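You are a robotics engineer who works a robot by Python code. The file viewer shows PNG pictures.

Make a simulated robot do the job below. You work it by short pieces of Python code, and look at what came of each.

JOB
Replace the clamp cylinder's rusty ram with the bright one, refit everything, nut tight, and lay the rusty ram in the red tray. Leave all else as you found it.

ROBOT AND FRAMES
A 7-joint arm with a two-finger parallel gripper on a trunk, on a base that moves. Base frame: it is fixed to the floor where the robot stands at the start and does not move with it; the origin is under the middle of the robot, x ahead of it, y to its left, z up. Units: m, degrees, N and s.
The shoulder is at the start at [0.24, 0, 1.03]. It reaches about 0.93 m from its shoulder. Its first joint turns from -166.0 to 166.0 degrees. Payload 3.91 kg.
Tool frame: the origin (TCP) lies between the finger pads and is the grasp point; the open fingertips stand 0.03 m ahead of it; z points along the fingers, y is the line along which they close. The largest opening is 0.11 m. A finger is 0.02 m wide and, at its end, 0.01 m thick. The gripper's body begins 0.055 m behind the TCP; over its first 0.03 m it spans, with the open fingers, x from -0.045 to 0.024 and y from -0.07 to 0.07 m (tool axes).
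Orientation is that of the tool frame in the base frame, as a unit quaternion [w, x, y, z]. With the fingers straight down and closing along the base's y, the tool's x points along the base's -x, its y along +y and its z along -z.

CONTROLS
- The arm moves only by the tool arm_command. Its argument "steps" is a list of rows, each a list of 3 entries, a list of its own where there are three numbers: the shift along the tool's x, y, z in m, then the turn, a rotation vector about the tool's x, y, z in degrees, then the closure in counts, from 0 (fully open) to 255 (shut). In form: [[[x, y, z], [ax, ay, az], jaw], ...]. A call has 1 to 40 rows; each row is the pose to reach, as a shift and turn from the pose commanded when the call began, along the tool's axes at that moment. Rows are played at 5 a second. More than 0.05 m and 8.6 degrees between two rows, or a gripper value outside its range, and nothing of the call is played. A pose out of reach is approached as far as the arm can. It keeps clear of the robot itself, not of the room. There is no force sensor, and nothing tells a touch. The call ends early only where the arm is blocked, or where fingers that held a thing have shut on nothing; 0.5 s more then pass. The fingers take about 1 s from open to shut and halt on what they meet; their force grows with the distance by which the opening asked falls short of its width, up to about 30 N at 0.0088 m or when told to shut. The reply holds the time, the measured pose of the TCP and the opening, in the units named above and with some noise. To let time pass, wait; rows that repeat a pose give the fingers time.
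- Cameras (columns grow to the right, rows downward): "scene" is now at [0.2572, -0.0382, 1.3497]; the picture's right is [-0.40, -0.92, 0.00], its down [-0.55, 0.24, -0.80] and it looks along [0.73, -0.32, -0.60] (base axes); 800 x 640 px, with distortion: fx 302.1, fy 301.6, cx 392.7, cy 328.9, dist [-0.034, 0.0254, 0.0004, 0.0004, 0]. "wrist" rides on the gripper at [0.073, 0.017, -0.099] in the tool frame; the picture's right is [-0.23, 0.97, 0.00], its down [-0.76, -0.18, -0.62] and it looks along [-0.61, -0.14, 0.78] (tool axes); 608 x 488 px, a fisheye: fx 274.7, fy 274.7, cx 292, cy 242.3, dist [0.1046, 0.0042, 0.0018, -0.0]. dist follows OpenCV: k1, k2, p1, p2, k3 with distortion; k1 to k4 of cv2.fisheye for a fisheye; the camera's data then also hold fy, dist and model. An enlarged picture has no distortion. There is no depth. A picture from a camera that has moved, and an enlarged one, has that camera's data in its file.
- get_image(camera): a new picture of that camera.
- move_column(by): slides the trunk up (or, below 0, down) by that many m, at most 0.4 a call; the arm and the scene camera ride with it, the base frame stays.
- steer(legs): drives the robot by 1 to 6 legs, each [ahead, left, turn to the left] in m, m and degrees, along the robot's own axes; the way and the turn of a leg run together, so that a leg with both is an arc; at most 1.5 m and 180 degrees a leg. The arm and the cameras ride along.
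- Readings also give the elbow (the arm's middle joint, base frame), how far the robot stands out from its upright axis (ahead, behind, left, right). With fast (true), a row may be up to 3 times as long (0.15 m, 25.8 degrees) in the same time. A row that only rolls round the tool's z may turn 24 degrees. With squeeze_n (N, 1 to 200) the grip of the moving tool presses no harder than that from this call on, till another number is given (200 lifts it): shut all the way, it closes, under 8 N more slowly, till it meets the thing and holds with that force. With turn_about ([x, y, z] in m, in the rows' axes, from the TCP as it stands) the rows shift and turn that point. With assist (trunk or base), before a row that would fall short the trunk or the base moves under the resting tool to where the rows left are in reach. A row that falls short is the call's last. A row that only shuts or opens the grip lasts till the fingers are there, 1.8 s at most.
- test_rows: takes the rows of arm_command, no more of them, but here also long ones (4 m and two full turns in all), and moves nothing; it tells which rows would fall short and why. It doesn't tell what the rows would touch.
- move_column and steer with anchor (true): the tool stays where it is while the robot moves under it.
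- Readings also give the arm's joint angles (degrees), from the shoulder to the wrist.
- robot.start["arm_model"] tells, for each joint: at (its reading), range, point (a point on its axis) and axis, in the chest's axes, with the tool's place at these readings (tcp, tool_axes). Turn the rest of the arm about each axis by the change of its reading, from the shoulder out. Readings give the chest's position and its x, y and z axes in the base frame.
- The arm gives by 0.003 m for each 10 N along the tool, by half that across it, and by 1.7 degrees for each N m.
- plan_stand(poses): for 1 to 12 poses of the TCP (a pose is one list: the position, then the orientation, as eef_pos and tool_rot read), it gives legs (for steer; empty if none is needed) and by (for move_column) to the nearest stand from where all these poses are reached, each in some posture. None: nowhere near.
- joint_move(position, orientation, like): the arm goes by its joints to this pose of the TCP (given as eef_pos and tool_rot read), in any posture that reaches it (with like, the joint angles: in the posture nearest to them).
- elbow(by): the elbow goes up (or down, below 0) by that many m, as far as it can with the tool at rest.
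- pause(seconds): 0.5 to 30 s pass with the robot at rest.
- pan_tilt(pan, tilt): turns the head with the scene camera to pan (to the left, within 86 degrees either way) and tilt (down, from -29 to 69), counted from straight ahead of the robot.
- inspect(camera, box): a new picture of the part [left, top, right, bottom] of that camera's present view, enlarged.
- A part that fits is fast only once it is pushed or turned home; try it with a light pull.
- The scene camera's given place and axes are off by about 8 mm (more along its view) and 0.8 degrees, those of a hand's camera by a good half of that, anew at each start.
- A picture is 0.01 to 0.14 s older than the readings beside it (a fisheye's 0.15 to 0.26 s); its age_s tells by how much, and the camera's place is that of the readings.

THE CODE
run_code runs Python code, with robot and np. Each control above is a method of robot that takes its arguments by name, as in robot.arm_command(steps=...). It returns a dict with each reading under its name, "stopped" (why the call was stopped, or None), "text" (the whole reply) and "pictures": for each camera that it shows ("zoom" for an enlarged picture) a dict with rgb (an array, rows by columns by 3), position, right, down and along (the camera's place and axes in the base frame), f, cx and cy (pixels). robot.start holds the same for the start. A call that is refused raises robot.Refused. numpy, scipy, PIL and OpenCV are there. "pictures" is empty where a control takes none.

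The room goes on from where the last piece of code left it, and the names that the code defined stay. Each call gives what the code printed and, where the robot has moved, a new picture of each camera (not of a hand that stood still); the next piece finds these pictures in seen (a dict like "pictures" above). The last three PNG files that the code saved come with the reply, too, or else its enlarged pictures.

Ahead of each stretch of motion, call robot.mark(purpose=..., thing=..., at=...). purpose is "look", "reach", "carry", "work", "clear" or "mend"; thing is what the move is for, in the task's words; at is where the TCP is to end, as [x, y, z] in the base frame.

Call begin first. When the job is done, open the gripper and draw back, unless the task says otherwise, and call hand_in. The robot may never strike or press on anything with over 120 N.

Request:
begin()

```text
The code runs in /workdir/runs/start0.
clock: 0.0
eef_pos: [0.5343, -0.0242, 1.1432]
tool_rot: [0.0, 0.0, 1.0, 0.0]
width: 0.1101
joint angles: [-64.0, 113.4, 47.9, 117.5, 46.9, 111.3, 109.0]
elbow: [0.4046, 0.2796, 1.1968]
trunk travel left (down, up): [-0.545, 0.137]
robot x, y, heading: [0.0007, 0.0041, -0.0]
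stands out: [0.581, 0.34, 0.342, 0.34]
chest position: [0.1396, -0.0005, 1.0311]
chest axes: [[1.0, 0.0, 0.0], [0.0, 1.0, 0.0], [0.0, 0.0, 1.0]]
head pan, tilt: [-23.7, 37.1]
at 0 s; pictures: scene, wrist
```

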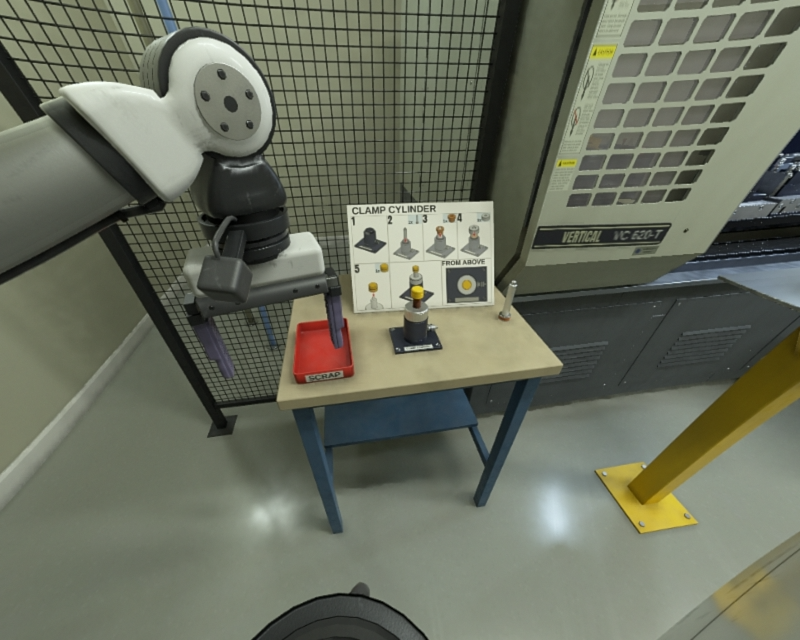

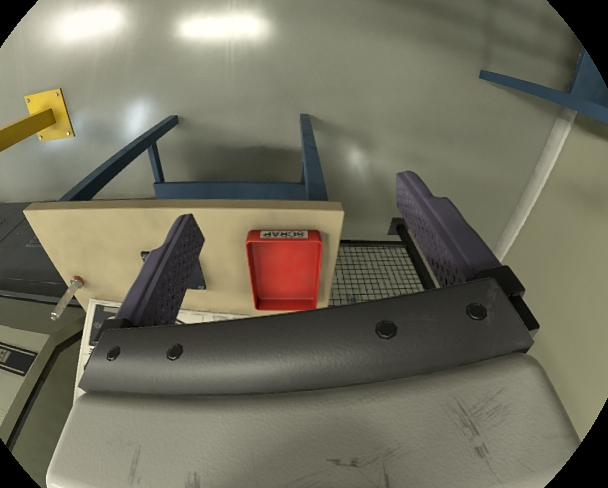

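```python
from PIL import Image
import cv2
print(robot.start.keys())
print(robot.start['arm_model'])
def sv(p,name):
    Image.fromarray(p['rgb']).save(name)
r=robot.inspect(camera='scene',box=[340,190,505,322]); sv(r['pictures']['zoom'],'a.png'); print(r['text'])
r=robot.inspect(camera='scene',box=[365,275,475,363]); sv(r['pictures']['zoom'],'b.png'); print(r['text'])
print({k:v for k,v in r['pictures']['zoom'].items() if k!='rgb'})
r=robot.inspect(camera='scene',box=[460,260,560,340]); sv(r['pictures']['zoom'],'c.png')
```

```text
dict_keys(['stopped', 'text', 'clock', 'eef_pos', 'tool_rot', 'width', 'joint angles', 'elbow', 'trunk travel left (down, up)', 'robot x, y, heading', 'stands out', 'chest position', 'chest axes', 'head pan, tilt', 'pictures', 'arm_model'])
{'at': [-64.05, 113.44, 47.87, 117.47, 46.9, 111.27, 108.96], 'range': [[-164.0, 164.0], [-66.0, 124.0], [-147.0, 147.0], [2.0, 147.0], [-164.0, 164.0], [-115.0, 115.0], [-172.0, 172.0]], 'point': [[0.1, 0.0, 0.1], [0.1, 0.0, 0.0], [0.1434, 0.0891, 0.043], [0.264, 0.2771, 0.1649], [0.3204, 0.1922, 0.2291], [0.3945, -0.0236, 0.3179], [0.3945, -0.0236, 0.2479]], 'axis': [[0.0, 0.0, -1.0], [0.8991, -0.4377, 0.0], [0.4015, 0.825, 0.3977], [0.7322, -0.0283, -0.6805], [0.3028, -0.8814, 0.3625], [0.9457, 0.325, 0.0], [0.0, 0.0002, -1.0]], 'slides': [False, False, False, False, False, False, False], 'tcp': [0.3945, -0.0236, 0.1129], 'tool_axes': [[-1.0, 0.0, 0.0], [0.0, 1.0, 0.0002], [0.0, 0.0002, -1.0]]}
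4.79 times; it has an f, cx and cy of its own
7.23 times; it has an f, cx and cy of its own
{'position': array([ 0.2572, -0.0382,  1.3497]), 'right': array([-0.4013, -0.916 ,  0.    ]), 'down': array([-0.5525,  0.2421, -0.7976]), 'along': array([ 0.7306, -0.3201, -0.6032]), 'f': 2185.4, 'cx': 201.7, 'cy': 392.0, 'age_s': 0.029}
at 0 s; pictures: a.png, b.png, c.png
```

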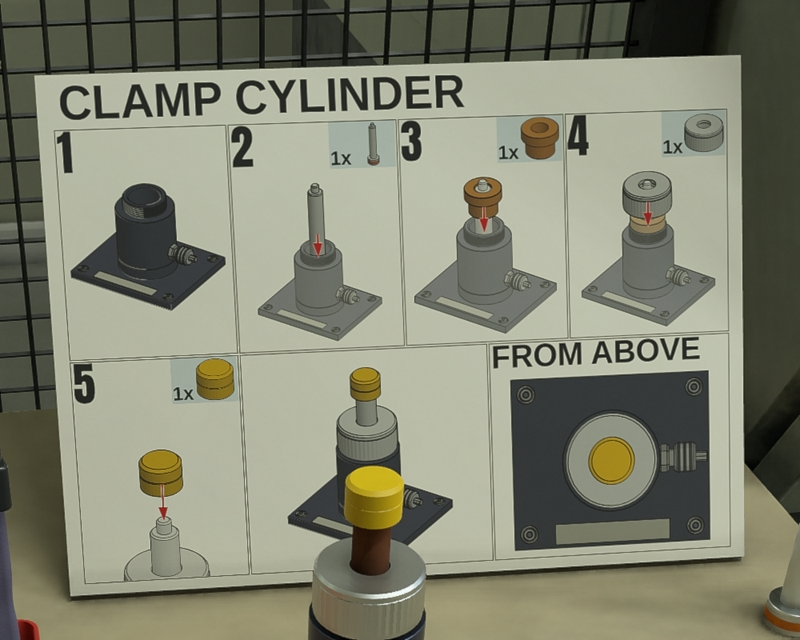

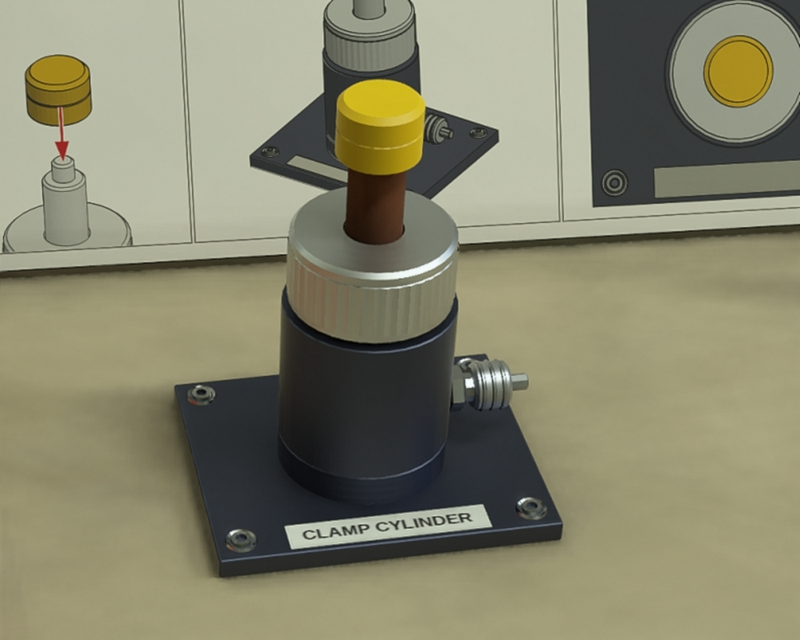

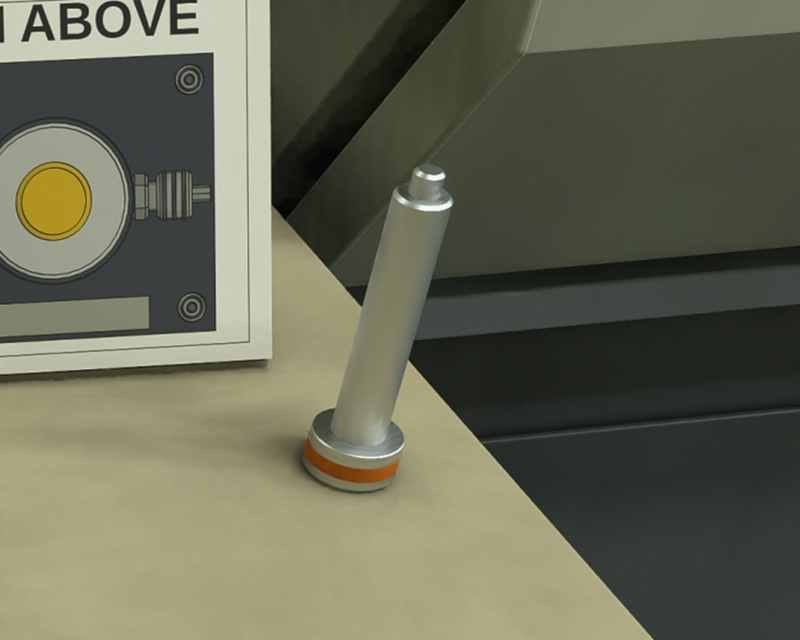

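```python
r=robot.inspect(camera='scene',box=[348,208,432,270]); sv(r['pictures']['zoom'],'a.png')
r=robot.inspect(camera='scene',box=[418,208,496,268]); sv(r['pictures']['zoom'],'b.png')
r=robot.inspect(camera='scene',box=[260,240,580,440]); sv(r['pictures']['zoom'],'c.png')
```

```text
at 0 s; pictures: a.png, b.png, c.png
```

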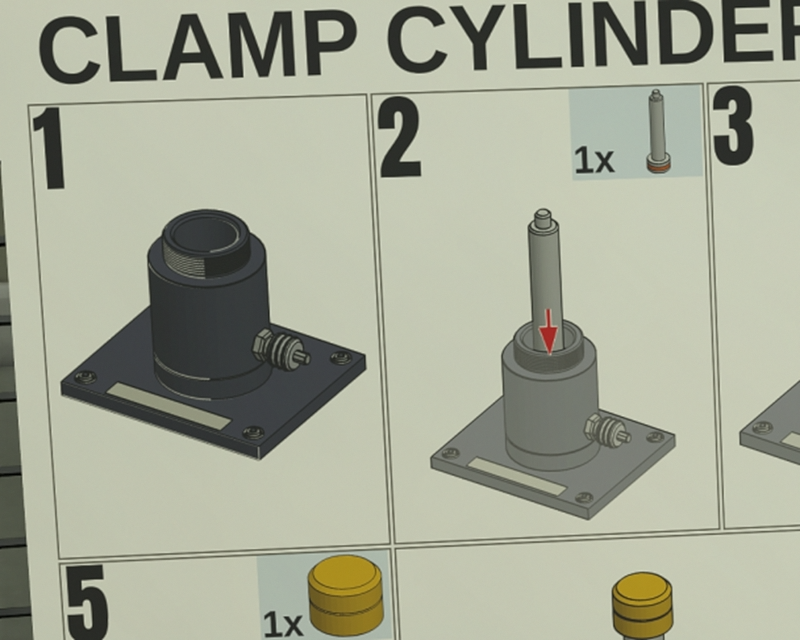

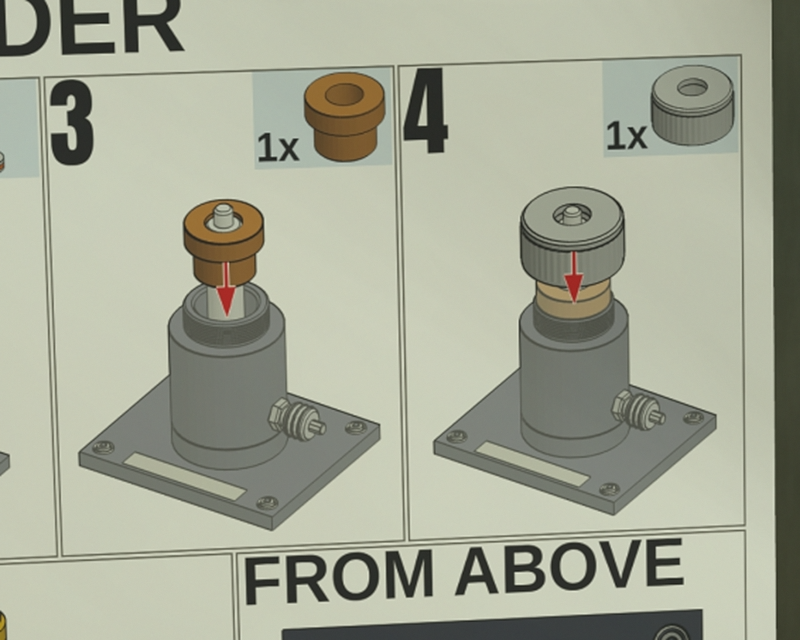

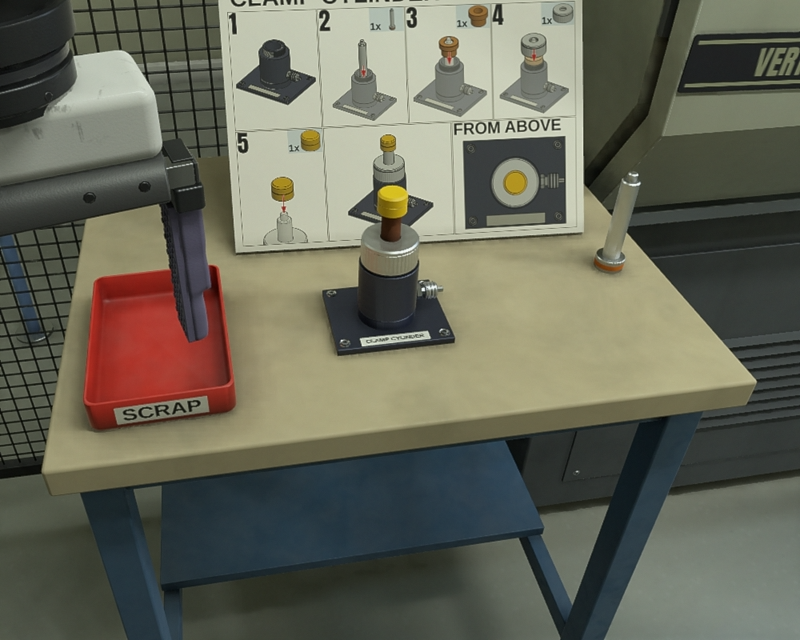

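```python
from scipy.spatial.transform import Rotation as Rot
from scipy.optimize import least_squares
np.set_printoptions(precision=4,suppress=True)
for c in ['scene','wrist']:
    print({k:v for k,v in robot.start['pictures'][c].items() if k!='rgb'})
def ray(p,u,v):
    f=p['f']; fy=p.get('fy',f)
    K=np.array([[f,0,p['cx']],[0,fy,p['cy']],[0,0,1.]])
    pt=np.array([[[u,v]]],float)
    if 'dist' in p and p['dist'] is not None:
        if 'fish' in str(p.get('model')):
            x,y=cv2.fisheye.undistortPoints(pt,K,np.array(p['dist'],float))[0,0]
        else:
            x,y=cv2.undistortPoints(pt,K,np.array(p['dist'],float))[0,0]
    else:
        x=(u-p['cx'])/f; y=(v-p['cy'])/fy
    d=x*np.array(p['right'])+y*np.array(p['down'])+np.array(p['along'])
    return np.array(p['position'],float), d/np.linalg.norm(d)
def onz(p,u,v,z):
    o,d=ray(p,u,v); return o+d*(z-o[2])/d[2]
def proj(p,P):
    P=np.atleast_2d(P)-p['position']
    C=np.stack([P@p['right'],P@p['down'],P@p['along']],1)
    f=p['f']; fy=p.get('fy',f)
    K=np.array([[f,0,p['cx']],[0,fy,p['cy']],[0,0,1.]])
    if 'dist' in p and p['dist'] is not None:
        if 'fish' in str(p.get('model')):
            return cv2.fisheye.projectPoints(C[None],np.zeros(3),np.zeros(3),K,np.array(p['dist'],float))[0][0]
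        return cv2.projectPoints(C,np.zeros(3),np.zeros(3),K,np.array(p['dist'],float))[0][:,0]
    return np.stack([C[:,0]/C[:,2]*f+p['cx'],C[:,1]/C[:,2]*fy+p['cy']],1)
def tri(*rays):
    A=np.zeros((3,3));b=np.zeros(3)
    for o,d in rays:
        M=np.eye(3)-np.outer(d,d);A+=M;b+=M@o
    P=np.linalg.solve(A,b)
    return P,[float(np.linalg.norm(np.cross(P-o,d))) for o,d in rays]
S0=robot.start['pictures']['scene'];W0=robot.start['pictures']['wrist']
Z0=r['pictures']['zoom']
print('leg FL',onz(S0,338,532,0),'leg FR',onz(S0,481,506,0))
print('FL corner',tri(ray(Z0,42,473),ray(W0,343,210)))
print('FR corner',tri(ray(Z0,756,380),ray(W0,23,210)))
r=robot.inspect(camera='wrist',box=[10,180,230,356]); sv(r['pictures']['zoom'],'a.png');WZ1=r['pictures']['zoom']
r=robot.inspect(camera='wrist',box=[180,180,360,324]); sv(r['pictures']['zoom'],'b.png');WZ2=r['pictures']['zoom']
```

```text
{'position': array([ 0.2572, -0.0382,  1.3497]), 'right': array([-0.4013, -0.916 ,  0.    ]), 'down': array([-0.5525,  0.2421, -0.7976]), 'along': array([ 0.7306, -0.3201, -0.6032]), 'f': 302.1, 'cx': 392.7, 'cy': 328.9, 'fy': 301.6, 'dist': array([-0.034 ,  0.0254,  0.0004,  0.0004,  0.    ]), 'model': 'radial', 'age_s': 0.029}
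{'position': array([ 0.4621, -0.0056,  1.2409]), 'right': array([0.2271, 0.9738, 0.0017]), 'down': array([ 0.7614, -0.1788,  0.623 ]), 'along': array([ 0.6071, -0.1402, -0.7821]), 'f': 274.7, 'cx': 292.0, 'cy': 242.3, 'fy': 274.7, 'dist': array([ 0.1046,  0.0042,  0.0018, -0.    ]), 'model': 'fisheye', 'age_s': 0.203}
leg FL [ 0.7618 -0.0237  0.    ] leg FR [ 0.6146 -0.5987  0.    ]
FL corner (array([0.6926, 0.0182, 0.8887]), [0.002551052330922561, 0.002551052330922575])
FR corner (array([ 0.5534, -0.5895,  0.8675]), [0.007597080393565259, 0.007597080393565281])
at 0 s; pictures: a.png, b.png
```

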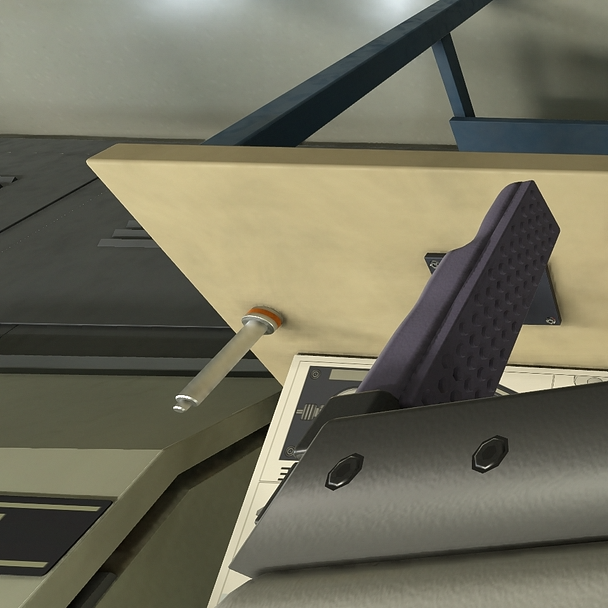

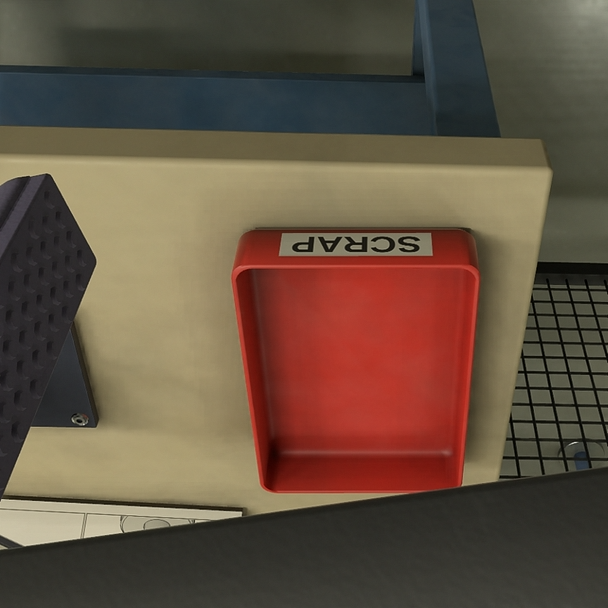

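```python
ZA=robot.inspect(camera='scene',box=[365,275,475,363])['pictures']['zoom']
ZB=robot.inspect(camera='scene',box=[460,260,560,340])['pictures']['zoom']
ZC=robot.inspect(camera='scene',box=[340,190,505,322])['pictures']['zoom']
print('FL corner',tri(ray(Z0,42,473),ray(WZ2,552,171)))
print('FR corner',tri(ray(Z0,756,380),ray(WZ1,86,161)))
print('ram top',tri(ray(ZB,429,171),ray(WZ1,178,408)))
print('screw BL',tri(ray(ZA,201,393),ray(WZ2,80,420)))
print('screw FR',tri(ray(ZA,532,506),ray(WZ1,435,264)))
print('card BR',tri(ray(ZB,271,359),ray(WZ1,294,355)))
print('card BL',tri(ray(ZC,70,597),ray(WZ2,243,512)))
for zt in [0.86,0.88]:
    print(zt)
    for n,(p,u,v) in dict(FL=(Z0,42,473),FR=(Z0,756,380),plFL=(ZA,220,578),plFR=(ZA,562,539),ram=(ZB,352,465),cardL=(ZC,70,599),cardR=(ZC,744,560),trayFL=(Z0,90,431),trayFR=(Z0,236,410)).items():
        print(n,onz(p,u,v,zt))
    for u,v in [(201,393),(241,539),(532,506)]: print(onz(ZA,u,v,zt+0.01))
Image.fromarray(S0['rgb'][200:420,260:580]).save('a.png')
```

```text
FL corner (array([0.7059, 0.0204, 0.8746]), [0.0031750933089819845, 0.0031750933089819927])
FR corner (array([ 0.5553, -0.5928,  0.8658]), [0.0066081578331831405, 0.006608157833183145])
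ram top (array([ 0.7555, -0.5923,  0.9808]), [0.006490330605426421, 0.006490330605426221])
screw BL (array([ 0.8292, -0.287 ,  0.8708]), [0.005543337704567972, 0.005543337704567862])
screw FR (array([ 0.7257, -0.3628,  0.8713]), [0.00604573136350302, 0.006045731363502953])
card BR (array([ 0.8168, -0.606 ,  0.8707]), [0.006262149036534338, 0.006262149036534291])
card BL (array([ 0.9487, -0.2202,  0.8656]), [0.00505812361751543, 0.005058123617515239])
0.86
FL [0.7202 0.019  0.86  ]
FR [ 0.5651 -0.6087  0.86  ]
plFL [ 0.7536 -0.2623  0.86  ]
plFR [ 0.7249 -0.3773  0.86  ]
ram [ 0.7701 -0.608   0.86  ]
cardL [ 0.9628 -0.2254  0.86  ]
cardR [ 0.8352 -0.6247  0.86  ]
trayFL [ 0.7512 -0.0248  0.86  ]
trayFR [ 0.7242 -0.1491  0.86  ]
[ 0.8378 -0.2923  0.87  ]
[ 0.7583 -0.2721  0.87  ]
[ 0.7342 -0.3699  0.87  ]
0.88
FL [0.7013 0.0167 0.88  ]
FR [ 0.5525 -0.5854  0.88  ]
plFL [ 0.7333 -0.2532  0.88  ]
plFR [ 0.7058 -0.3634  0.88  ]
ram [ 0.7492 -0.5848  0.88  ]
cardL [ 0.934  -0.2177  0.88  ]
cardR [ 0.8116 -0.6007  0.88  ]
trayFL [ 0.731  -0.0253  0.88  ]
trayFR [ 0.7051 -0.1446  0.88  ]
[ 0.8136 -0.2817  0.89  ]
[ 0.7375 -0.2624  0.89  ]
[ 0.7143 -0.3561  0.89  ]
at 0 s; pictures: a.png
```

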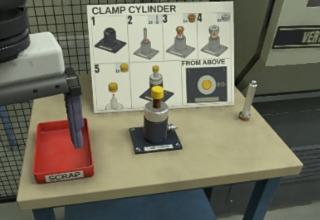

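```python
for i in range(4):
    r=robot.get_image(camera='wrist'); p=r['pictures']['wrist']
    print(r.keys(), p['position'],p['right'],p['along'])
print(r['text'])
zt=0.865
BL=onz(ZC,70,597,zt+0.002);BR=onz(ZC,744,558,zt+0.002)
e=(BR-BL)/np.linalg.norm(BR-BL)
for B,(u,v) in [(BL,(35,76)),(BR,(741,55))]:
    o,d=ray(ZC,u,v); t=((B-o)@e)/(d@e); print(B,o+t*d)
C=(onz(ZA,201,393,zt+0.01)+onz(ZA,532,506,zt+0.01))/2;print(C)
def zat(p,u,v,xy):
    o,d=ray(p,u,v); t=((xy[:2]-o[:2])@d[:2])/(d[:2]@d[:2]); return o+t*d,t
print(zat(ZA,381,101,C),zat(ZA,374,229,C))
Rm=onz(ZB,352,465,zt);print(Rm,zat(ZB,429,171,Rm),zat(ZB,423,193,Rm),zat(ZB,357,433,Rm))
print('post',onz(S0,645,497,0))
def Rdown(yaw,tilt=0):
    return Rot.from_euler('z',yaw,degrees=True)*Rot.from_euler('y',180-tilt,degrees=True)
def q(R):
    x,y,z,w=R.as_quat();return [float(w),float(x),float(y),float(z)]
print(Rdown(0,45).as_matrix())
poses=[[0.781,-0.329,1.02]+q(Rdown(-14)),[0.765,-0.60,0.97]+q(Rdown(-14)),[0.765,-0.60,1.1]+q(Rdown(-14)),[0.79,-0.1,0.9]+q(Rdown(-14,35)),[0.781,-0.329,0.99]+q(Rdown(-14,55))]
print(robot.plan_stand(poses=poses)['text'])
```

```text
dict_keys(['stopped', 'text', 'taken', 'pictures']) [ 0.4621 -0.0056  1.2409] [0.2271 0.9738 0.0017] [ 0.6071 -0.1402 -0.7821]
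dict_keys(['stopped', 'text', 'taken', 'pictures']) [ 0.4621 -0.0056  1.2409] [0.2271 0.9738 0.0017] [ 0.6071 -0.1402 -0.7821]
dict_keys(['stopped', 'text', 'taken', 'pictures']) [ 0.4621 -0.0056  1.2409] [0.2271 0.9738 0.0017] [ 0.6071 -0.1402 -0.7821]
dict_keys(['stopped', 'text', 'taken', 'pictures']) [ 0.4621 -0.0056  1.2409] [0.2271 0.9738 0.0017] [ 0.6071 -0.1402 -0.7821]
taken
[ 0.9548 -0.2234  0.867 ] [ 1.1029 -0.2707  1.1221]
[ 0.8288 -0.6178  0.867 ] [ 0.9681 -0.6622  1.1252]
[ 0.7805 -0.3281  0.875 ]
(array([ 0.7804, -0.3282,  1.0126]), np.float64(0.6866401774179808)) (array([ 0.7803, -0.3283,  0.9654]), np.float64(0.7109785225682159))
[ 0.7649 -0.6022  0.865 ] (array([ 0.7656, -0.6016,  0.9812]), np.float64(0.8435850729939333)) (array([ 0.7656, -0.6016,  0.9732]), np.float64(0.8471296193470232)) (array([ 0.7658, -0.6014,  0.8784]), np.float64(0.8933309650651476))
post [ 0.3642 -1.2643  0.    ]
[[-0.7071  0.      0.7071]
 [ 0.      1.      0.    ]
 [-0.7071  0.     -0.7071]]
legs: [[0.075, -0.3, 0.0]]
by: 0.1
at 0 s; pictures: scene, wrist
```

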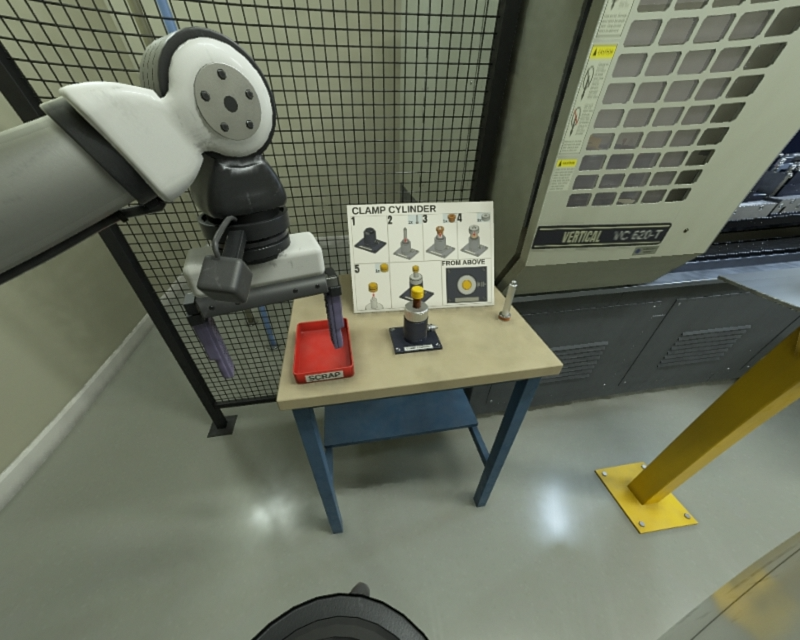

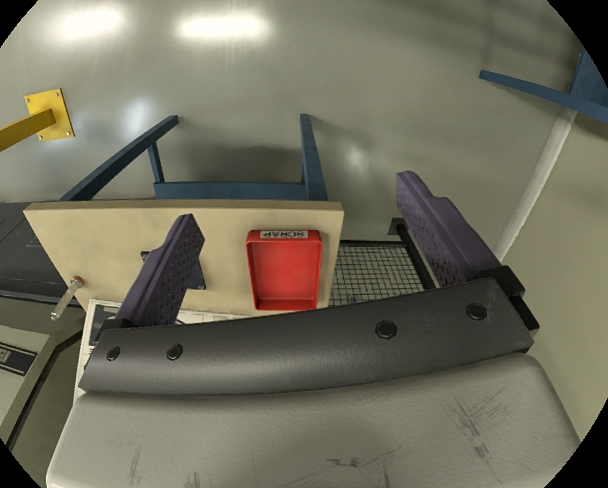

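```python
robot.mark(purpose='reach',thing='clamp cylinder',at=[0.634,-0.224,1.143])
r=robot.steer(legs=[[0.10,-0.20,0]]);print(r['text'])
```

```text
clock: 2.3
eef_pos: [0.6336, -0.2239, 1.1435]
tool_rot: [0.0, 0.001, 1.0, 0.001]
width: 0.1101
joint angles: [-64.0, 113.4, 47.9, 117.5, 46.9, 111.3, 109.0]
elbow: [0.5052, 0.0772, 1.1935]
trunk travel left (down, up): [-0.545, 0.137]
robot x, y, heading: [0.1, -0.203, -0.3]
stands out: [0.581, 0.34, 0.342, 0.34]
chest position: [0.2394, -0.2003, 1.0305]
chest axes: [[1.0, -0.0033, 0.0], [0.0033, 1.0, -0.0003], [0.0, 0.0003, 1.0]]
head pan, tilt: [-23.7, 37.1]
at 2 s; pictures: scene, wrist
```

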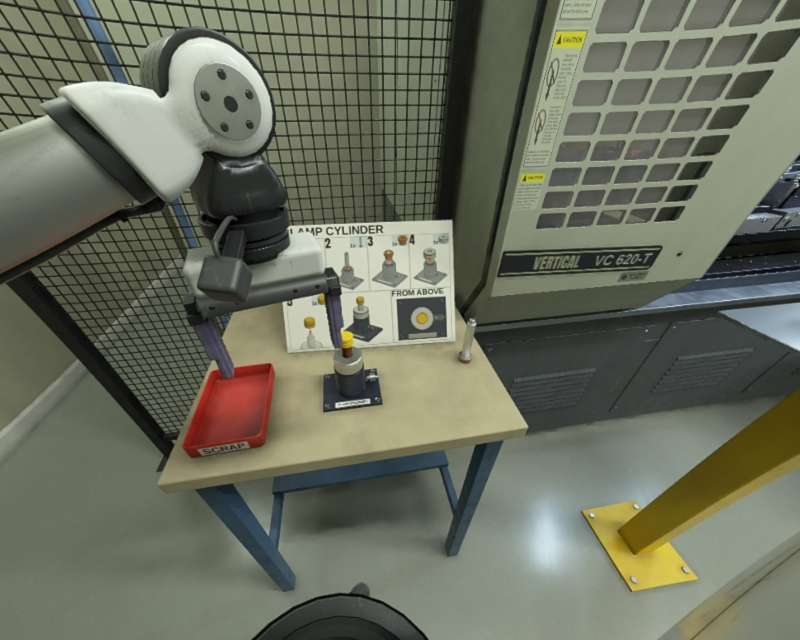

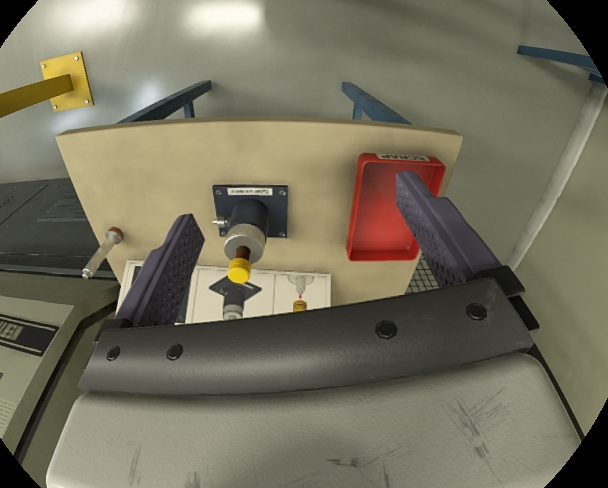

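```python
S1=seen['scene'];W1=seen['wrist']
def zoom(cam,box,name=None):
    p=robot.inspect(camera=cam,box=[int(round(b)) for b in box])['pictures']['zoom']
    if name: sv(p,name)
    return p
S1a=zoom('scene',[290,322,415,422],'a.png')
W1a=zoom('wrist',[195,178,305,288],'b.png')
W1b=zoom('wrist',[50,200,150,300],'c.png')
S1b=zoom('scene',[415,300,515,380])
for p in (S1a,W1a,W1b): print({k:v for k,v in p.items() if k!='rgb'},p['rgb'].shape)
```

```text
{'position': array([ 0.3566, -0.2383,  1.3497]), 'right': array([-0.4043, -0.9146,  0.0003]), 'down': array([-0.5517,  0.2436, -0.7977]), 'along': array([ 0.7295, -0.3226, -0.6031]), 'f': 1919.4, 'cx': 657.4, 'cy': 43.9, 'age_s': 0.021} (640, 800, 3)
{'position': array([ 0.5616, -0.2064,  1.2405]), 'right': array([ 0.2284,  0.9736, -0.0004]), 'down': array([ 0.7611, -0.1783,  0.6235]), 'along': array([ 0.607 , -0.1427, -0.7818]), 'f': 1460.1, 'cx': 537.7, 'cy': 356.0, 'age_s': 0.228} (608, 608, 3)
{'position': array([ 0.5616, -0.2064,  1.2405]), 'right': array([ 0.2284,  0.9736, -0.0004]), 'down': array([ 0.7611, -0.1783,  0.6235]), 'along': array([ 0.607 , -0.1427, -0.7818]), 'f': 1133.1, 'cx': 1232.0, 'cy': 264.1, 'age_s': 0.228} (608, 608, 3)
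at 2 s; pictures: a.png, b.png, c.png
```

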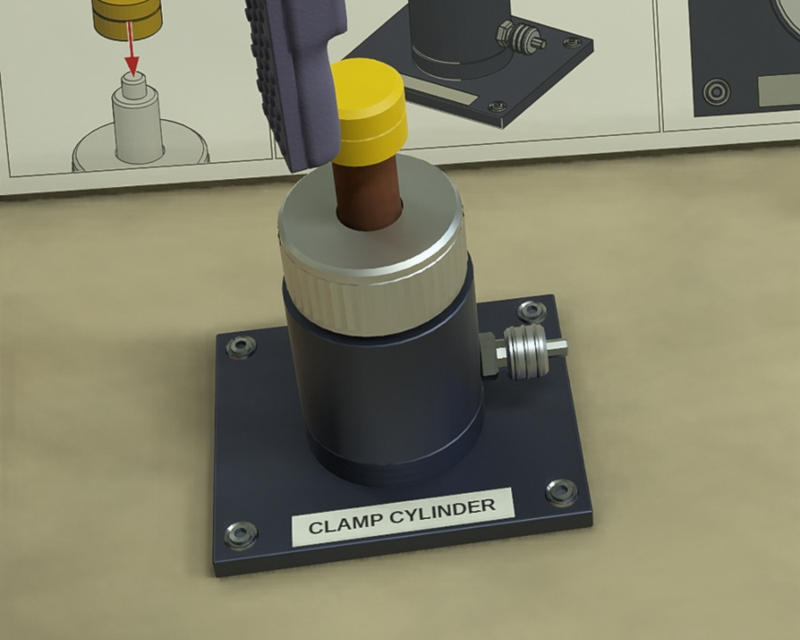

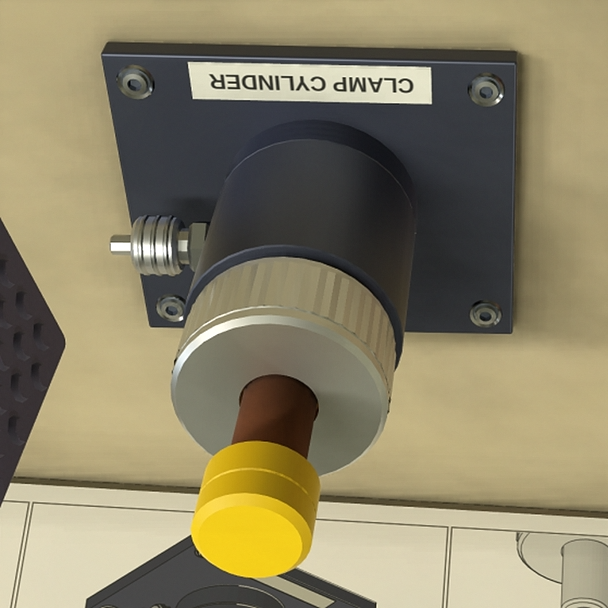

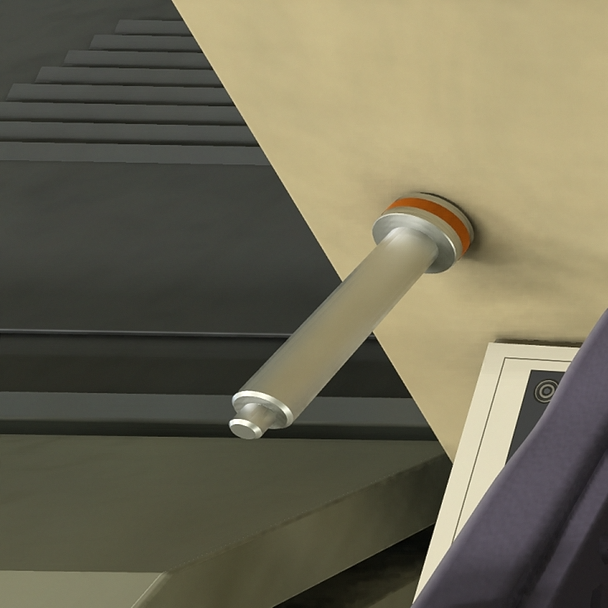

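```python
sv(S1b,'a.png')
OBS=[]
def ob(cam,p,**kw):
    for k,(u,v) in kw.items(): OBS.append((cam,p,k,u,v))
ob('scene',ZA,sBL=(201,393),sFL=(241,539),sFR=(532,506),cap=(381,99),pFL=(219,563),pFR=(562,524),pBL=(174,385))
ob('scene',ZB,ram=(429,170.5),cBR=(271,359))
ob('scene',ZC,cBL=(70,597))
ob('wrist',WZ1,ram=(178,408),sFR=(435,264),cBR=(294,355))
ob('wrist',WZ2,sBL=(80,420),cBL=(243,512))
ob('scene',S1a,sBL=(240.5,345),sFL=(240,534),sFR=(561.5,491),sBR=(532,309),pFL=(214,563),pFR=(593,512),pBL=(216,335),pBR=(554,294),cap=(364,85))
ob('wrist',W1a,sFR=(135,82.5),sFL=(486,91),sBR=(170,309),sBL=(486,315),pFR=(101,54),pFL=(518,63),pBR=(150,326),pBL=(512,333),cap=(252,541))
ob('wrist',W1b,ram=(243,431),cBR=(488,343))
def corr(p,e):
    Rc=np.stack([p['right'],p['down'],p['along']],1)
    U,_,Vt=np.linalg.svd(Rc);Rc=U@Vt
    Rn=Rc@Rot.from_rotvec(e[3:]).as_matrix()
    n=dict(p);n['position']=p['position']+Rc@e[:3];n['right'],n['down'],n['along']=Rn.T
    return n
E={'scene':np.zeros(6),'wrist':np.zeros(6)}
def BA(extra=None,verbose=True):
    global PT
    names=sorted({o[2] for o in OBS})
    names=[n for n in names if sum(o[2]==n for o in OBS)>1]
    obs=[o for o in OBS if o[2] in names]
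    P0=[tri(*[ray(o[1],o[3],o[4]) for o in obs if o[2]==n])[0] for n in names]
    def res(x):
        e={'scene':x[:6],'wrist':x[6:12]};P=dict(zip(names,x[12:].reshape(-1,3)))
        R=[]
        for cam,p,k,u,v in obs: R+=list((proj(corr(p,e[cam]),P[k])[0]-[u,v])/1.0)
        R+=list(x[:6]/[.006,.006,.009,.01,.01,.01])+list(x[6:12]/[.003,.003,.005,.006,.006,.006])
        for g in 'sp':
            z=[P[g+k][2] for k in ('FL','FR','BL','BR')];R+=list((z-np.mean(z))/0.0001)
        c=np.mean([P['s'+k] for k in ('FL','FR','BL','BR')],0)
        R+=list((c-P['cap'])[:2]/0.0004)
        if extra: R+=list(extra(e,P))
        return np.array(R)
    s=least_squares(res,np.r_[E['scene'],E['wrist'],np.ravel(P0)],x_scale=0.001,loss='soft_l1',f_scale=2)
    sd=np.sqrt(np.diag(np.linalg.inv(s.jac.T@s.jac)))
    E['scene']=s.x[:6];E['wrist']=s.x[6:12];PT=dict(zip(names,s.x[12:].reshape(-1,3)))
    if verbose:
        print('scene',E['scene'],sd[:6]);print('wrist',E['wrist'],sd[6:12])
        for i,n in enumerate(names): print(n,PT[n],sd[12+3*i:15+3*i])
        rr=res(s.x)[:2*len(obs)].reshape(-1,2);print('rms',np.sqrt((rr**2).mean()))
        for o,x in zip(obs,rr):
            if np.abs(x).max()>2.5: print('big',o[0],o[2:],x)
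        print('axis',np.mean([PT['s'+k] for k in ('FL','FR','BL','BR')],0),np.mean([PT['p'+k] for k in ('FL','FR','BL','BR')],0))
BA()
```

```text
scene [-0.0081  0.0006 -0.0045 -0.0088  0.0025 -0.0011] [0.0032 0.003  0.0044 0.003  0.0023 0.0019]
wrist [-0.0018  0.      0.0007 -0.0055  0.0099 -0.0081] [0.003  0.0027 0.0044 0.0032 0.0023 0.0019]
cBL [ 0.9636 -0.2184  0.8535] [0.0084 0.004  0.0068]
cBR [ 0.8378 -0.6229  0.8521] [0.0043 0.0039 0.0047]
cap [ 0.7883 -0.3262  1.0023] [0.0037 0.0031 0.0039]
pBL [ 0.8516 -0.2804  0.8576] [0.0038 0.0032 0.004 ]
pBR [ 0.8225 -0.3965  0.8576] [0.0038 0.0032 0.004 ]
pFL [ 0.7554 -0.2562  0.8576] [0.0037 0.0032 0.004 ]
pFR [ 0.7263 -0.3724  0.8576] [0.0037 0.0031 0.004 ]
ram [ 0.7721 -0.6049  0.9701] [0.0039 0.0036 0.0043]
sBL [ 0.8403 -0.2865  0.8603] [0.0038 0.0032 0.0041]
sBR [ 0.8157 -0.386   0.8604] [0.0037 0.0031 0.0041]
sFL [ 0.7607 -0.2666  0.8603] [0.0037 0.0031 0.0041]
sFR [ 0.7358 -0.3655  0.8604] [0.0037 0.0031 0.0041]
rms 1.1203026163132745
big wrist ('ram', 178, 408) [0.3764 3.068 ]
big scene ('cap', 364, 85) [-7.9402 -0.2935]
axis [ 0.7881 -0.3261  0.8603] [ 0.7889 -0.3264  0.8576]
at 2 s; pictures: a.png
```

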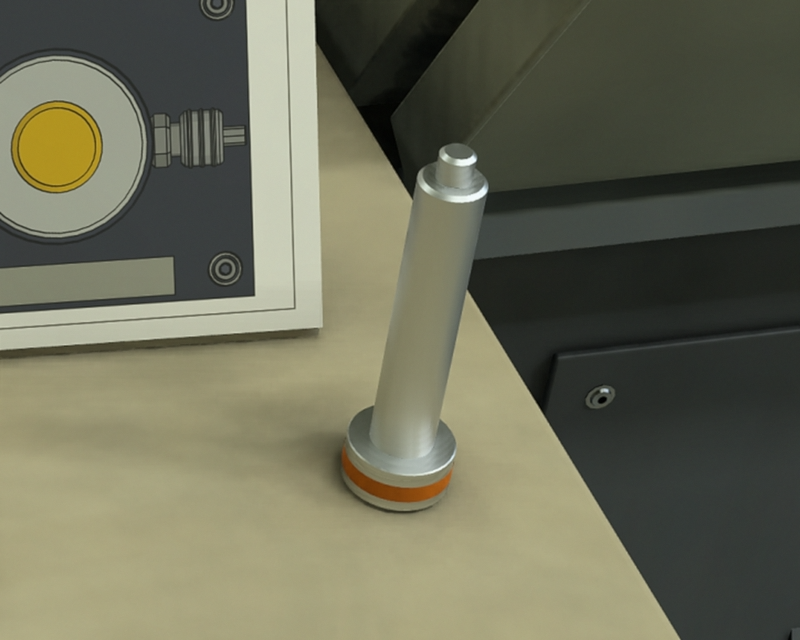

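```python
OBS[:]=[o for o in OBS if not (o[1] is S1a and o[2]=='cap')]
ob('scene',S1b,ram=(457.5,151),cBR=(322,327))
W1L=zoom('wrist',[140,200,230,290],'a.png')
W1R=zoom('wrist',[380,160,480,260],'b.png')
S1F=zoom('scene',[170,255,360,407],'c.png')
```

```text
at 2 s; pictures: a.png, b.png, c.png
```

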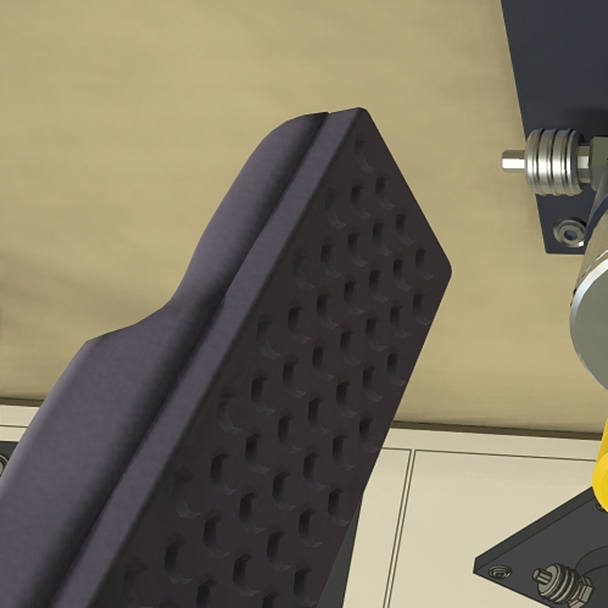

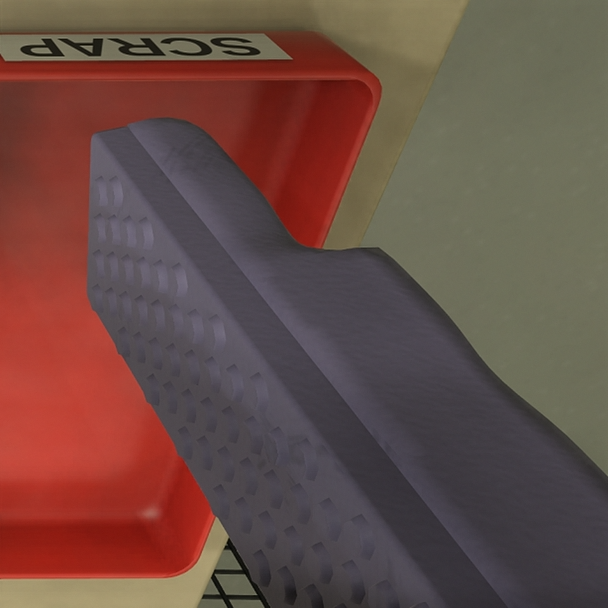

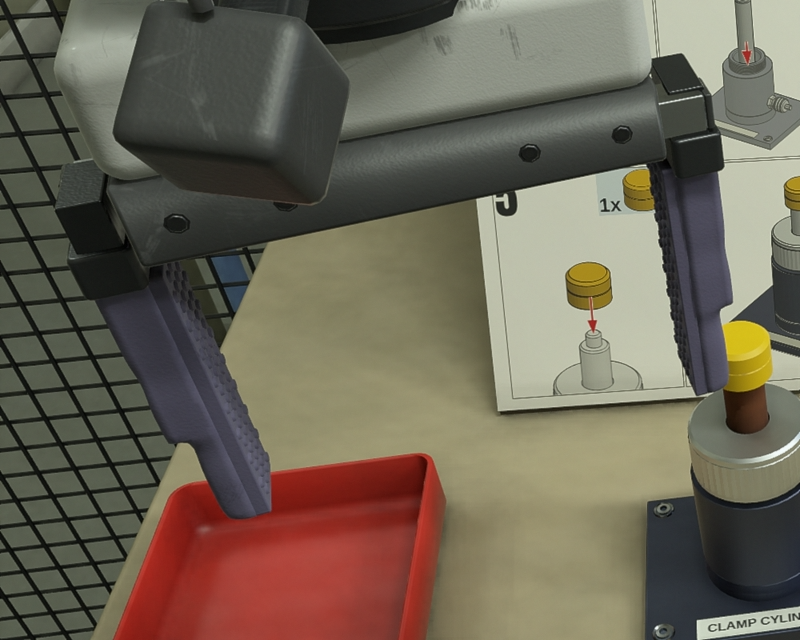

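```python
def Rq(w): return Rot.from_quat([w[1],w[2],w[3],w[0]])
def camR(p):
    Rc=np.stack([p['right'],p['down'],p['along']],1);U,_,Vt=np.linalg.svd(Rc);return Rot.from_matrix(U@Vt)
RM=Rq([0,0,1,0]).inv()*camR(W0); print(RM.as_matrix().T)
print((Rq([0.0, 0.001, 1.0, 0.001]).inv()*camR(W1)).as_matrix().T)
TM=np.array([0.073,0.017,-0.099])
def toolpose(p):
    R=camR(p)*RM.inv(); return p['position']-R.apply(TM),R
def tray_(p,u,v,e=None,pw=None):
    t,R=toolpose(pw or p); o,d=ray(corr(p,e) if e is not None else p,u,v)
    return R.inv().apply(o-t),R.inv().apply(d)
for e in (None,E['wrist']):
  for p,u,v,y in [(W1L,365,108,-0.055),(W1L,454,272,-0.055),(W1R,91,136,0.055),(W1R,87,303,0.055)]:
    o,d=tray_(p,u,v,e); print(o+d*(y-o[1])/d[1], o+d*(0.03-o[2])/d[2])
print(toolpose(W0)[0],toolpose(W1)[0],toolpose(W1)[1].as_matrix())
print(robot.test_rows(steps=[[[0,0,-0.0002],[0,0,-23],100],[[0,0,-0.0004],[0,0,-46],100]])['text'])
```

```text
[[-0.2272  0.9739 -0.0018]
 [-0.7615 -0.1787 -0.6231]
 [-0.6071 -0.1402  0.7822]]
[[-0.2264  0.974   0.0023]
 [-0.7615 -0.1755 -0.6239]
 [-0.6073 -0.1431  0.7815]]
[ 0.0082 -0.055   0.0266] [ 0.0065 -0.0569  0.03  ]
[-0.0109 -0.055   0.0264] [-0.0133 -0.0571  0.03  ]
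[0.0085 0.055  0.0235] [0.005 0.057 0.03 ]
[-0.0111  0.055   0.024 ] [-0.0152  0.0569  0.03  ]
[ 0.0073 -0.055   0.0254] [ 0.0049 -0.0576  0.03  ]
[-0.0118 -0.055   0.0255] [-0.0149 -0.0576  0.03  ]
[0.0068 0.055  0.0262] [0.0048 0.0562 0.03  ]
[-0.0127  0.055   0.0258] [-0.0156  0.0563  0.03  ]
[ 0.5351 -0.0226  1.1419] [ 0.6346 -0.2237  1.1415] [[-1.      0.0013  0.0001]
 [ 0.0013  1.     -0.0022]
 [-0.0001 -0.0022 -1.    ]]
every row is in reach
at 2 s; pictures: scene, wrist
```

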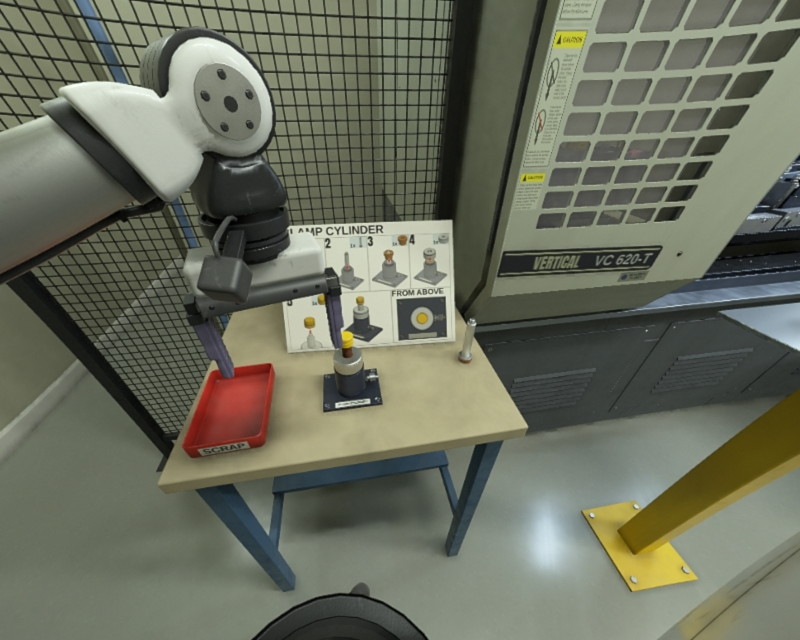

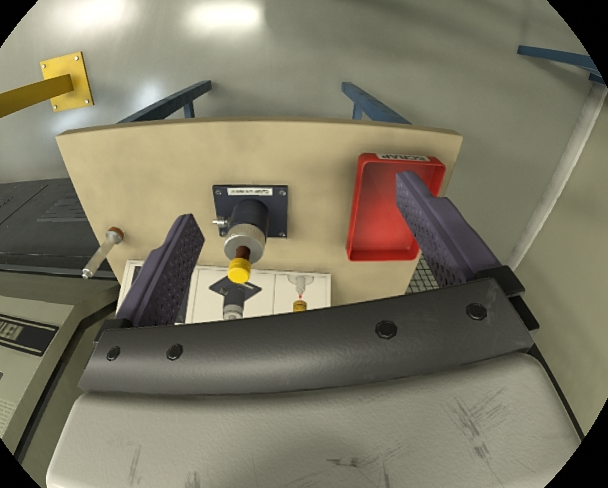

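```python
FING=[(W1L,365,108,1,-0.055),(W1L,454,272,-1,-0.055),(W1R,91,136,1,0.055),(W1R,87,303,-1,0.055)]
def fing(e,P):
    R=[]
    for p,u,v,sx,y in FING:
        o,d=tray_(p,u,v,e['wrist']);X=o+d*(y-o[1])/d[1]
        R+=[(X[0]-sx*0.0097)/0.001,(X[2]-0.03)/0.002]
    return R
BA(fing)
CMD=[np.array([0.634,-0.2237,1.1435]),Rdown(-0.1)];JAW=[0]
LOG=[]
def jw(w): return float(np.clip(255*(1-w/0.11),0,255))
def torows(poses):
    p0,R0=CMD;rows=[]
    for p,R,j in poses:
        rows.append([[float(x) for x in R0.inv().apply(np.array(p)-p0)],[float(x) for x in (R0.inv()*R).as_rotvec(degrees=True)],int(round(j))])
    return rows
def yawof(R):
    x=R.apply([-1,0,0]);return np.degrees(np.arctan2(x[1],x[0]))
def play(poses,**kw):
    assert len(poses)<=40,len(poses)
    r=robot.arm_command(steps=torows(poses),**kw)
    CMD[0]=np.array(poses[-1][0],float);CMD[1]=poses[-1][1];JAW[0]=poses[-1][2]
    pw=r['pictures'].get('wrist') or robot.get_image(camera='wrist')['pictures']['wrist']
    t,R=toolpose(pw)
    LOG.append(dict(cmd=(CMD[0].copy(),CMD[1]),eef=np.array(r['eef_pos']),rot=Rq(r['tool_rot']),cam=(t,R),w=r['width'],j=r['joint angles'],chest=r['chest position']))
    print('stopped',r['stopped'],'t',r['clock'],'w',r['width'],'rows',len(poses),'joints',r['joint angles'],'chest',r['chest position'])
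    print(' cmd',CMD[0],'eef-cmd',(np.array(r['eef_pos'])-CMD[0])*1000,'cam-cmd',((t-CMD[0])*1000).round(2),'rot eef',(Rq(r['tool_rot'])*CMD[1].inv()).as_rotvec(degrees=True).round(2),'rot cam',(R*CMD[1].inv()).as_rotvec(degrees=True).round(2))
    if r['stopped']: print(r['text'])
    return r
def path(pts,R1=None,jaw=None,rad=0.03,vmax=0.04,acc=0.012,rspan=(0,1),jspan=(0,1),slow=(),amax=7.5,start=None):
    """rounded polyline from the commanded pose; slow: list of (from,to,v) in m along the way (negative: from the end)"""
    p0,R0,j0=start if start is not None else (CMD[0],CMD[1],JAW[0])
    P=[np.array(p0,float)]+[np.array(p,float) for p in pts]
    R1=R0 if R1 is None else R1; jaw=j0 if jaw is None else jaw
    rads=rad if np.ndim(rad) else [rad]*(len(P)-2)
    D=[P[0]]
    for i in range(1,len(P)-1):
        a=P[i-1]-P[i];b=P[i+1]-P[i];la=np.linalg.norm(a);lb=np.linalg.norm(b)
        ra=min(rads[i-1],la*(1 if i==1 else .5));rb=min(rads[i-1],lb*(1 if i==len(P)-2 else .5))
        A=P[i]+a/la*ra;B=P[i]+b/lb*rb
        for t in np.linspace(0,1,20): D.append((1-t)**2*A+2*t*(1-t)*P[i]+t*t*B)
    D.append(P[-1]);D=np.array(D)
    s=np.r_[0,np.cumsum(np.linalg.norm(np.diff(D,axis=0),axis=1))];L=s[-1]
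    S=np.linspace(0,L,2000);X=np.stack([np.interp(S,s,D[:,k]) for k in range(3)],1)
    sm=lambda u:(lambda x:0.5*x+0.5*x*x*(3-2*x))(np.clip(u,0,1))
    fr=sm((S/L-rspan[0])/(rspan[1]-rspan[0]));rv=(R0.inv()*R1).as_rotvec();ang=np.degrees(np.linalg.norm(rv))
    v=np.full(len(S),vmax)
    for a,b,vv in slow:
        a=a if a>=0 else L+a;b=b if b>0 else L+b
        v[(S>=a)&(S<=b)]=np.minimum(vv,v[(S>=a)&(S<=b)])
    v=np.minimum(v,amax/np.maximum(np.gradient(fr*ang,S),1e-9))
    ds=S[1];v[0]=v[-1]=min(0.0015,vmax)
    for i in range(1,len(S)): v[i]=min(v[i],np.sqrt(v[i-1]**2+2*acc*ds))
    for i in range(len(S)-2,-1,-1): v[i]=min(v[i],np.sqrt(v[i+1]**2+2*acc*ds))
    T=np.r_[0,np.cumsum(ds/(0.5*(v[1:]+v[:-1])))];n=max(1,int(np.ceil(T[-1])))
    out=[]
    for t in np.linspace(0,T[-1],n+1)[1:]:
        si=np.interp(t,T,S);fj=np.clip((si/L-jspan[0])/(jspan[1]-jspan[0]),0,1)
        out.append((np.array([np.interp(si,S,X[:,k]) for k in range(3)]),R0*Rot.from_rotvec(rv*np.interp(si,S,fr)),jaw if fj>0 else j0))
    return out
AX=PT['cap'].copy()
H=[AX[0],AX[1],AX[2]+0.048]
ps=path([[AX[0]-0.01,AX[1]+0.007,AX[2]+0.085],H],Rdown(-45),jw(0.05),rad=0.04)
print(len(ps),robot.test_rows(steps=torows(ps))['text'])
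robot.mark(purpose='reach',thing='yellow cap',at=[float(AX[0]),float(AX[1]),float(AX[2]+0.014)])
r=play(ps)
```

```text
scene [-0.0052  0.0046 -0.0048 -0.0105 -0.0001 -0.0016] [0.0013 0.0019 0.0011 0.0031 0.0021 0.0019]
wrist [-0.0021 -0.004   0.0024 -0.0031  0.0095 -0.0085] [0.0005 0.0008 0.0008 0.003  0.0023 0.0017]
cBL [ 0.9571 -0.2168  0.8513] [0.0071 0.0023 0.0054]
cBR [ 0.8328 -0.62    0.8495] [0.0018 0.0014 0.0023]
cap [ 0.7851 -0.3257  0.9986] [0.001  0.0005 0.0013]
pBL [ 0.8486 -0.2801  0.853 ] [0.0013 0.0007 0.0015]
pBR [ 0.8195 -0.3965  0.853 ] [0.0012 0.0007 0.0015]
pFL [ 0.7524 -0.2561  0.853 ] [0.0011 0.0006 0.0015]
pFR [ 0.7233 -0.3725  0.853 ] [0.001  0.0007 0.0015]
ram [ 0.7691 -0.6043  0.9659] [0.0015 0.0014 0.0019]
sBL [ 0.8371 -0.2862  0.856 ] [0.0012 0.0007 0.0015]
sBR [ 0.8125 -0.3858  0.856 ] [0.0011 0.0006 0.0015]
sFL [ 0.7576 -0.2664  0.856 ] [0.001  0.0006 0.0015]
sFR [ 0.7327 -0.3654  0.856 ] [0.001  0.0006 0.0015]
rms 0.5807935089860041
big wrist ('ram', 178, 408) [0.1603 3.3757]
axis [ 0.785  -0.3259  0.856 ] [ 0.786  -0.3263  0.853 ]
10 every row is in reach
stopped None t 4.7 w 0.0499 rows 10 joints [-37.8, 106.1, 69.9, 101.0, 69.6, 105.6, 156.2] chest [0.2396, -0.2004, 1.0312]
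 cmd [ 0.7851 -0.3257  1.0466] eef-cmd [-0.5876 -0.744  -1.1524] cam-cmd [ 0.55 -1.45 -2.19] rot eef [-0.11  0.04 -0.18] rot cam [-0.19  0.07 -0.21]
at 5 s; pictures: scene, wrist
```

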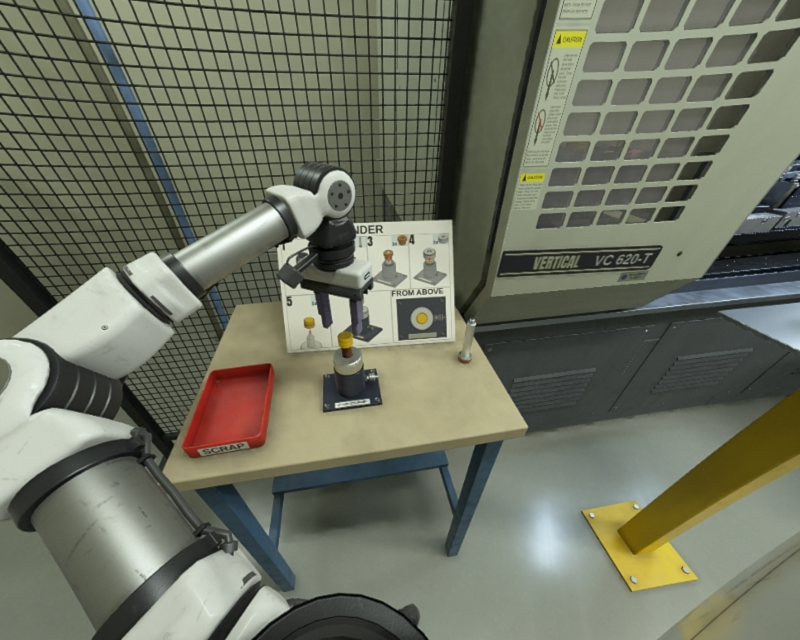

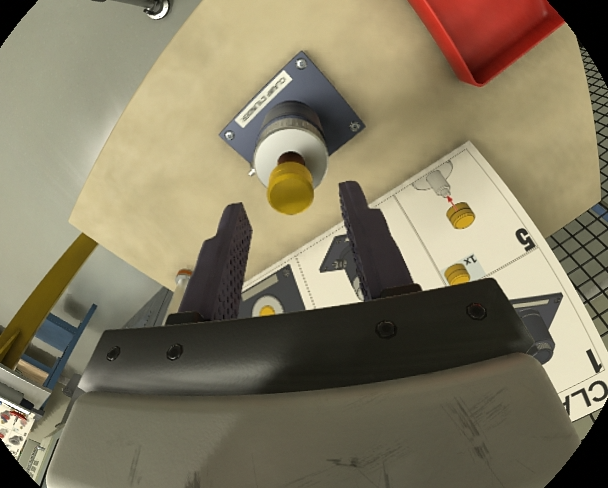

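```python
W2a=zoom('wrist',[205,45,380,220],'a.png')
W2b=zoom('wrist',[215,95,375,255],'b.png')
S2a=zoom('scene',[285,315,415,419],'c.png')
print(W2a['position'],W2b['position'],seen['wrist']['position'],S2a['position'],S2a['along'])
```

```text
[ 0.7464 -0.263   1.1432] [ 0.7464 -0.263   1.1432] [ 0.7464 -0.263   1.1432] [ 0.3567 -0.2389  1.3497] [ 0.7295 -0.3226 -0.6032]
at 5 s; pictures: a.png, b.png, c.png
```

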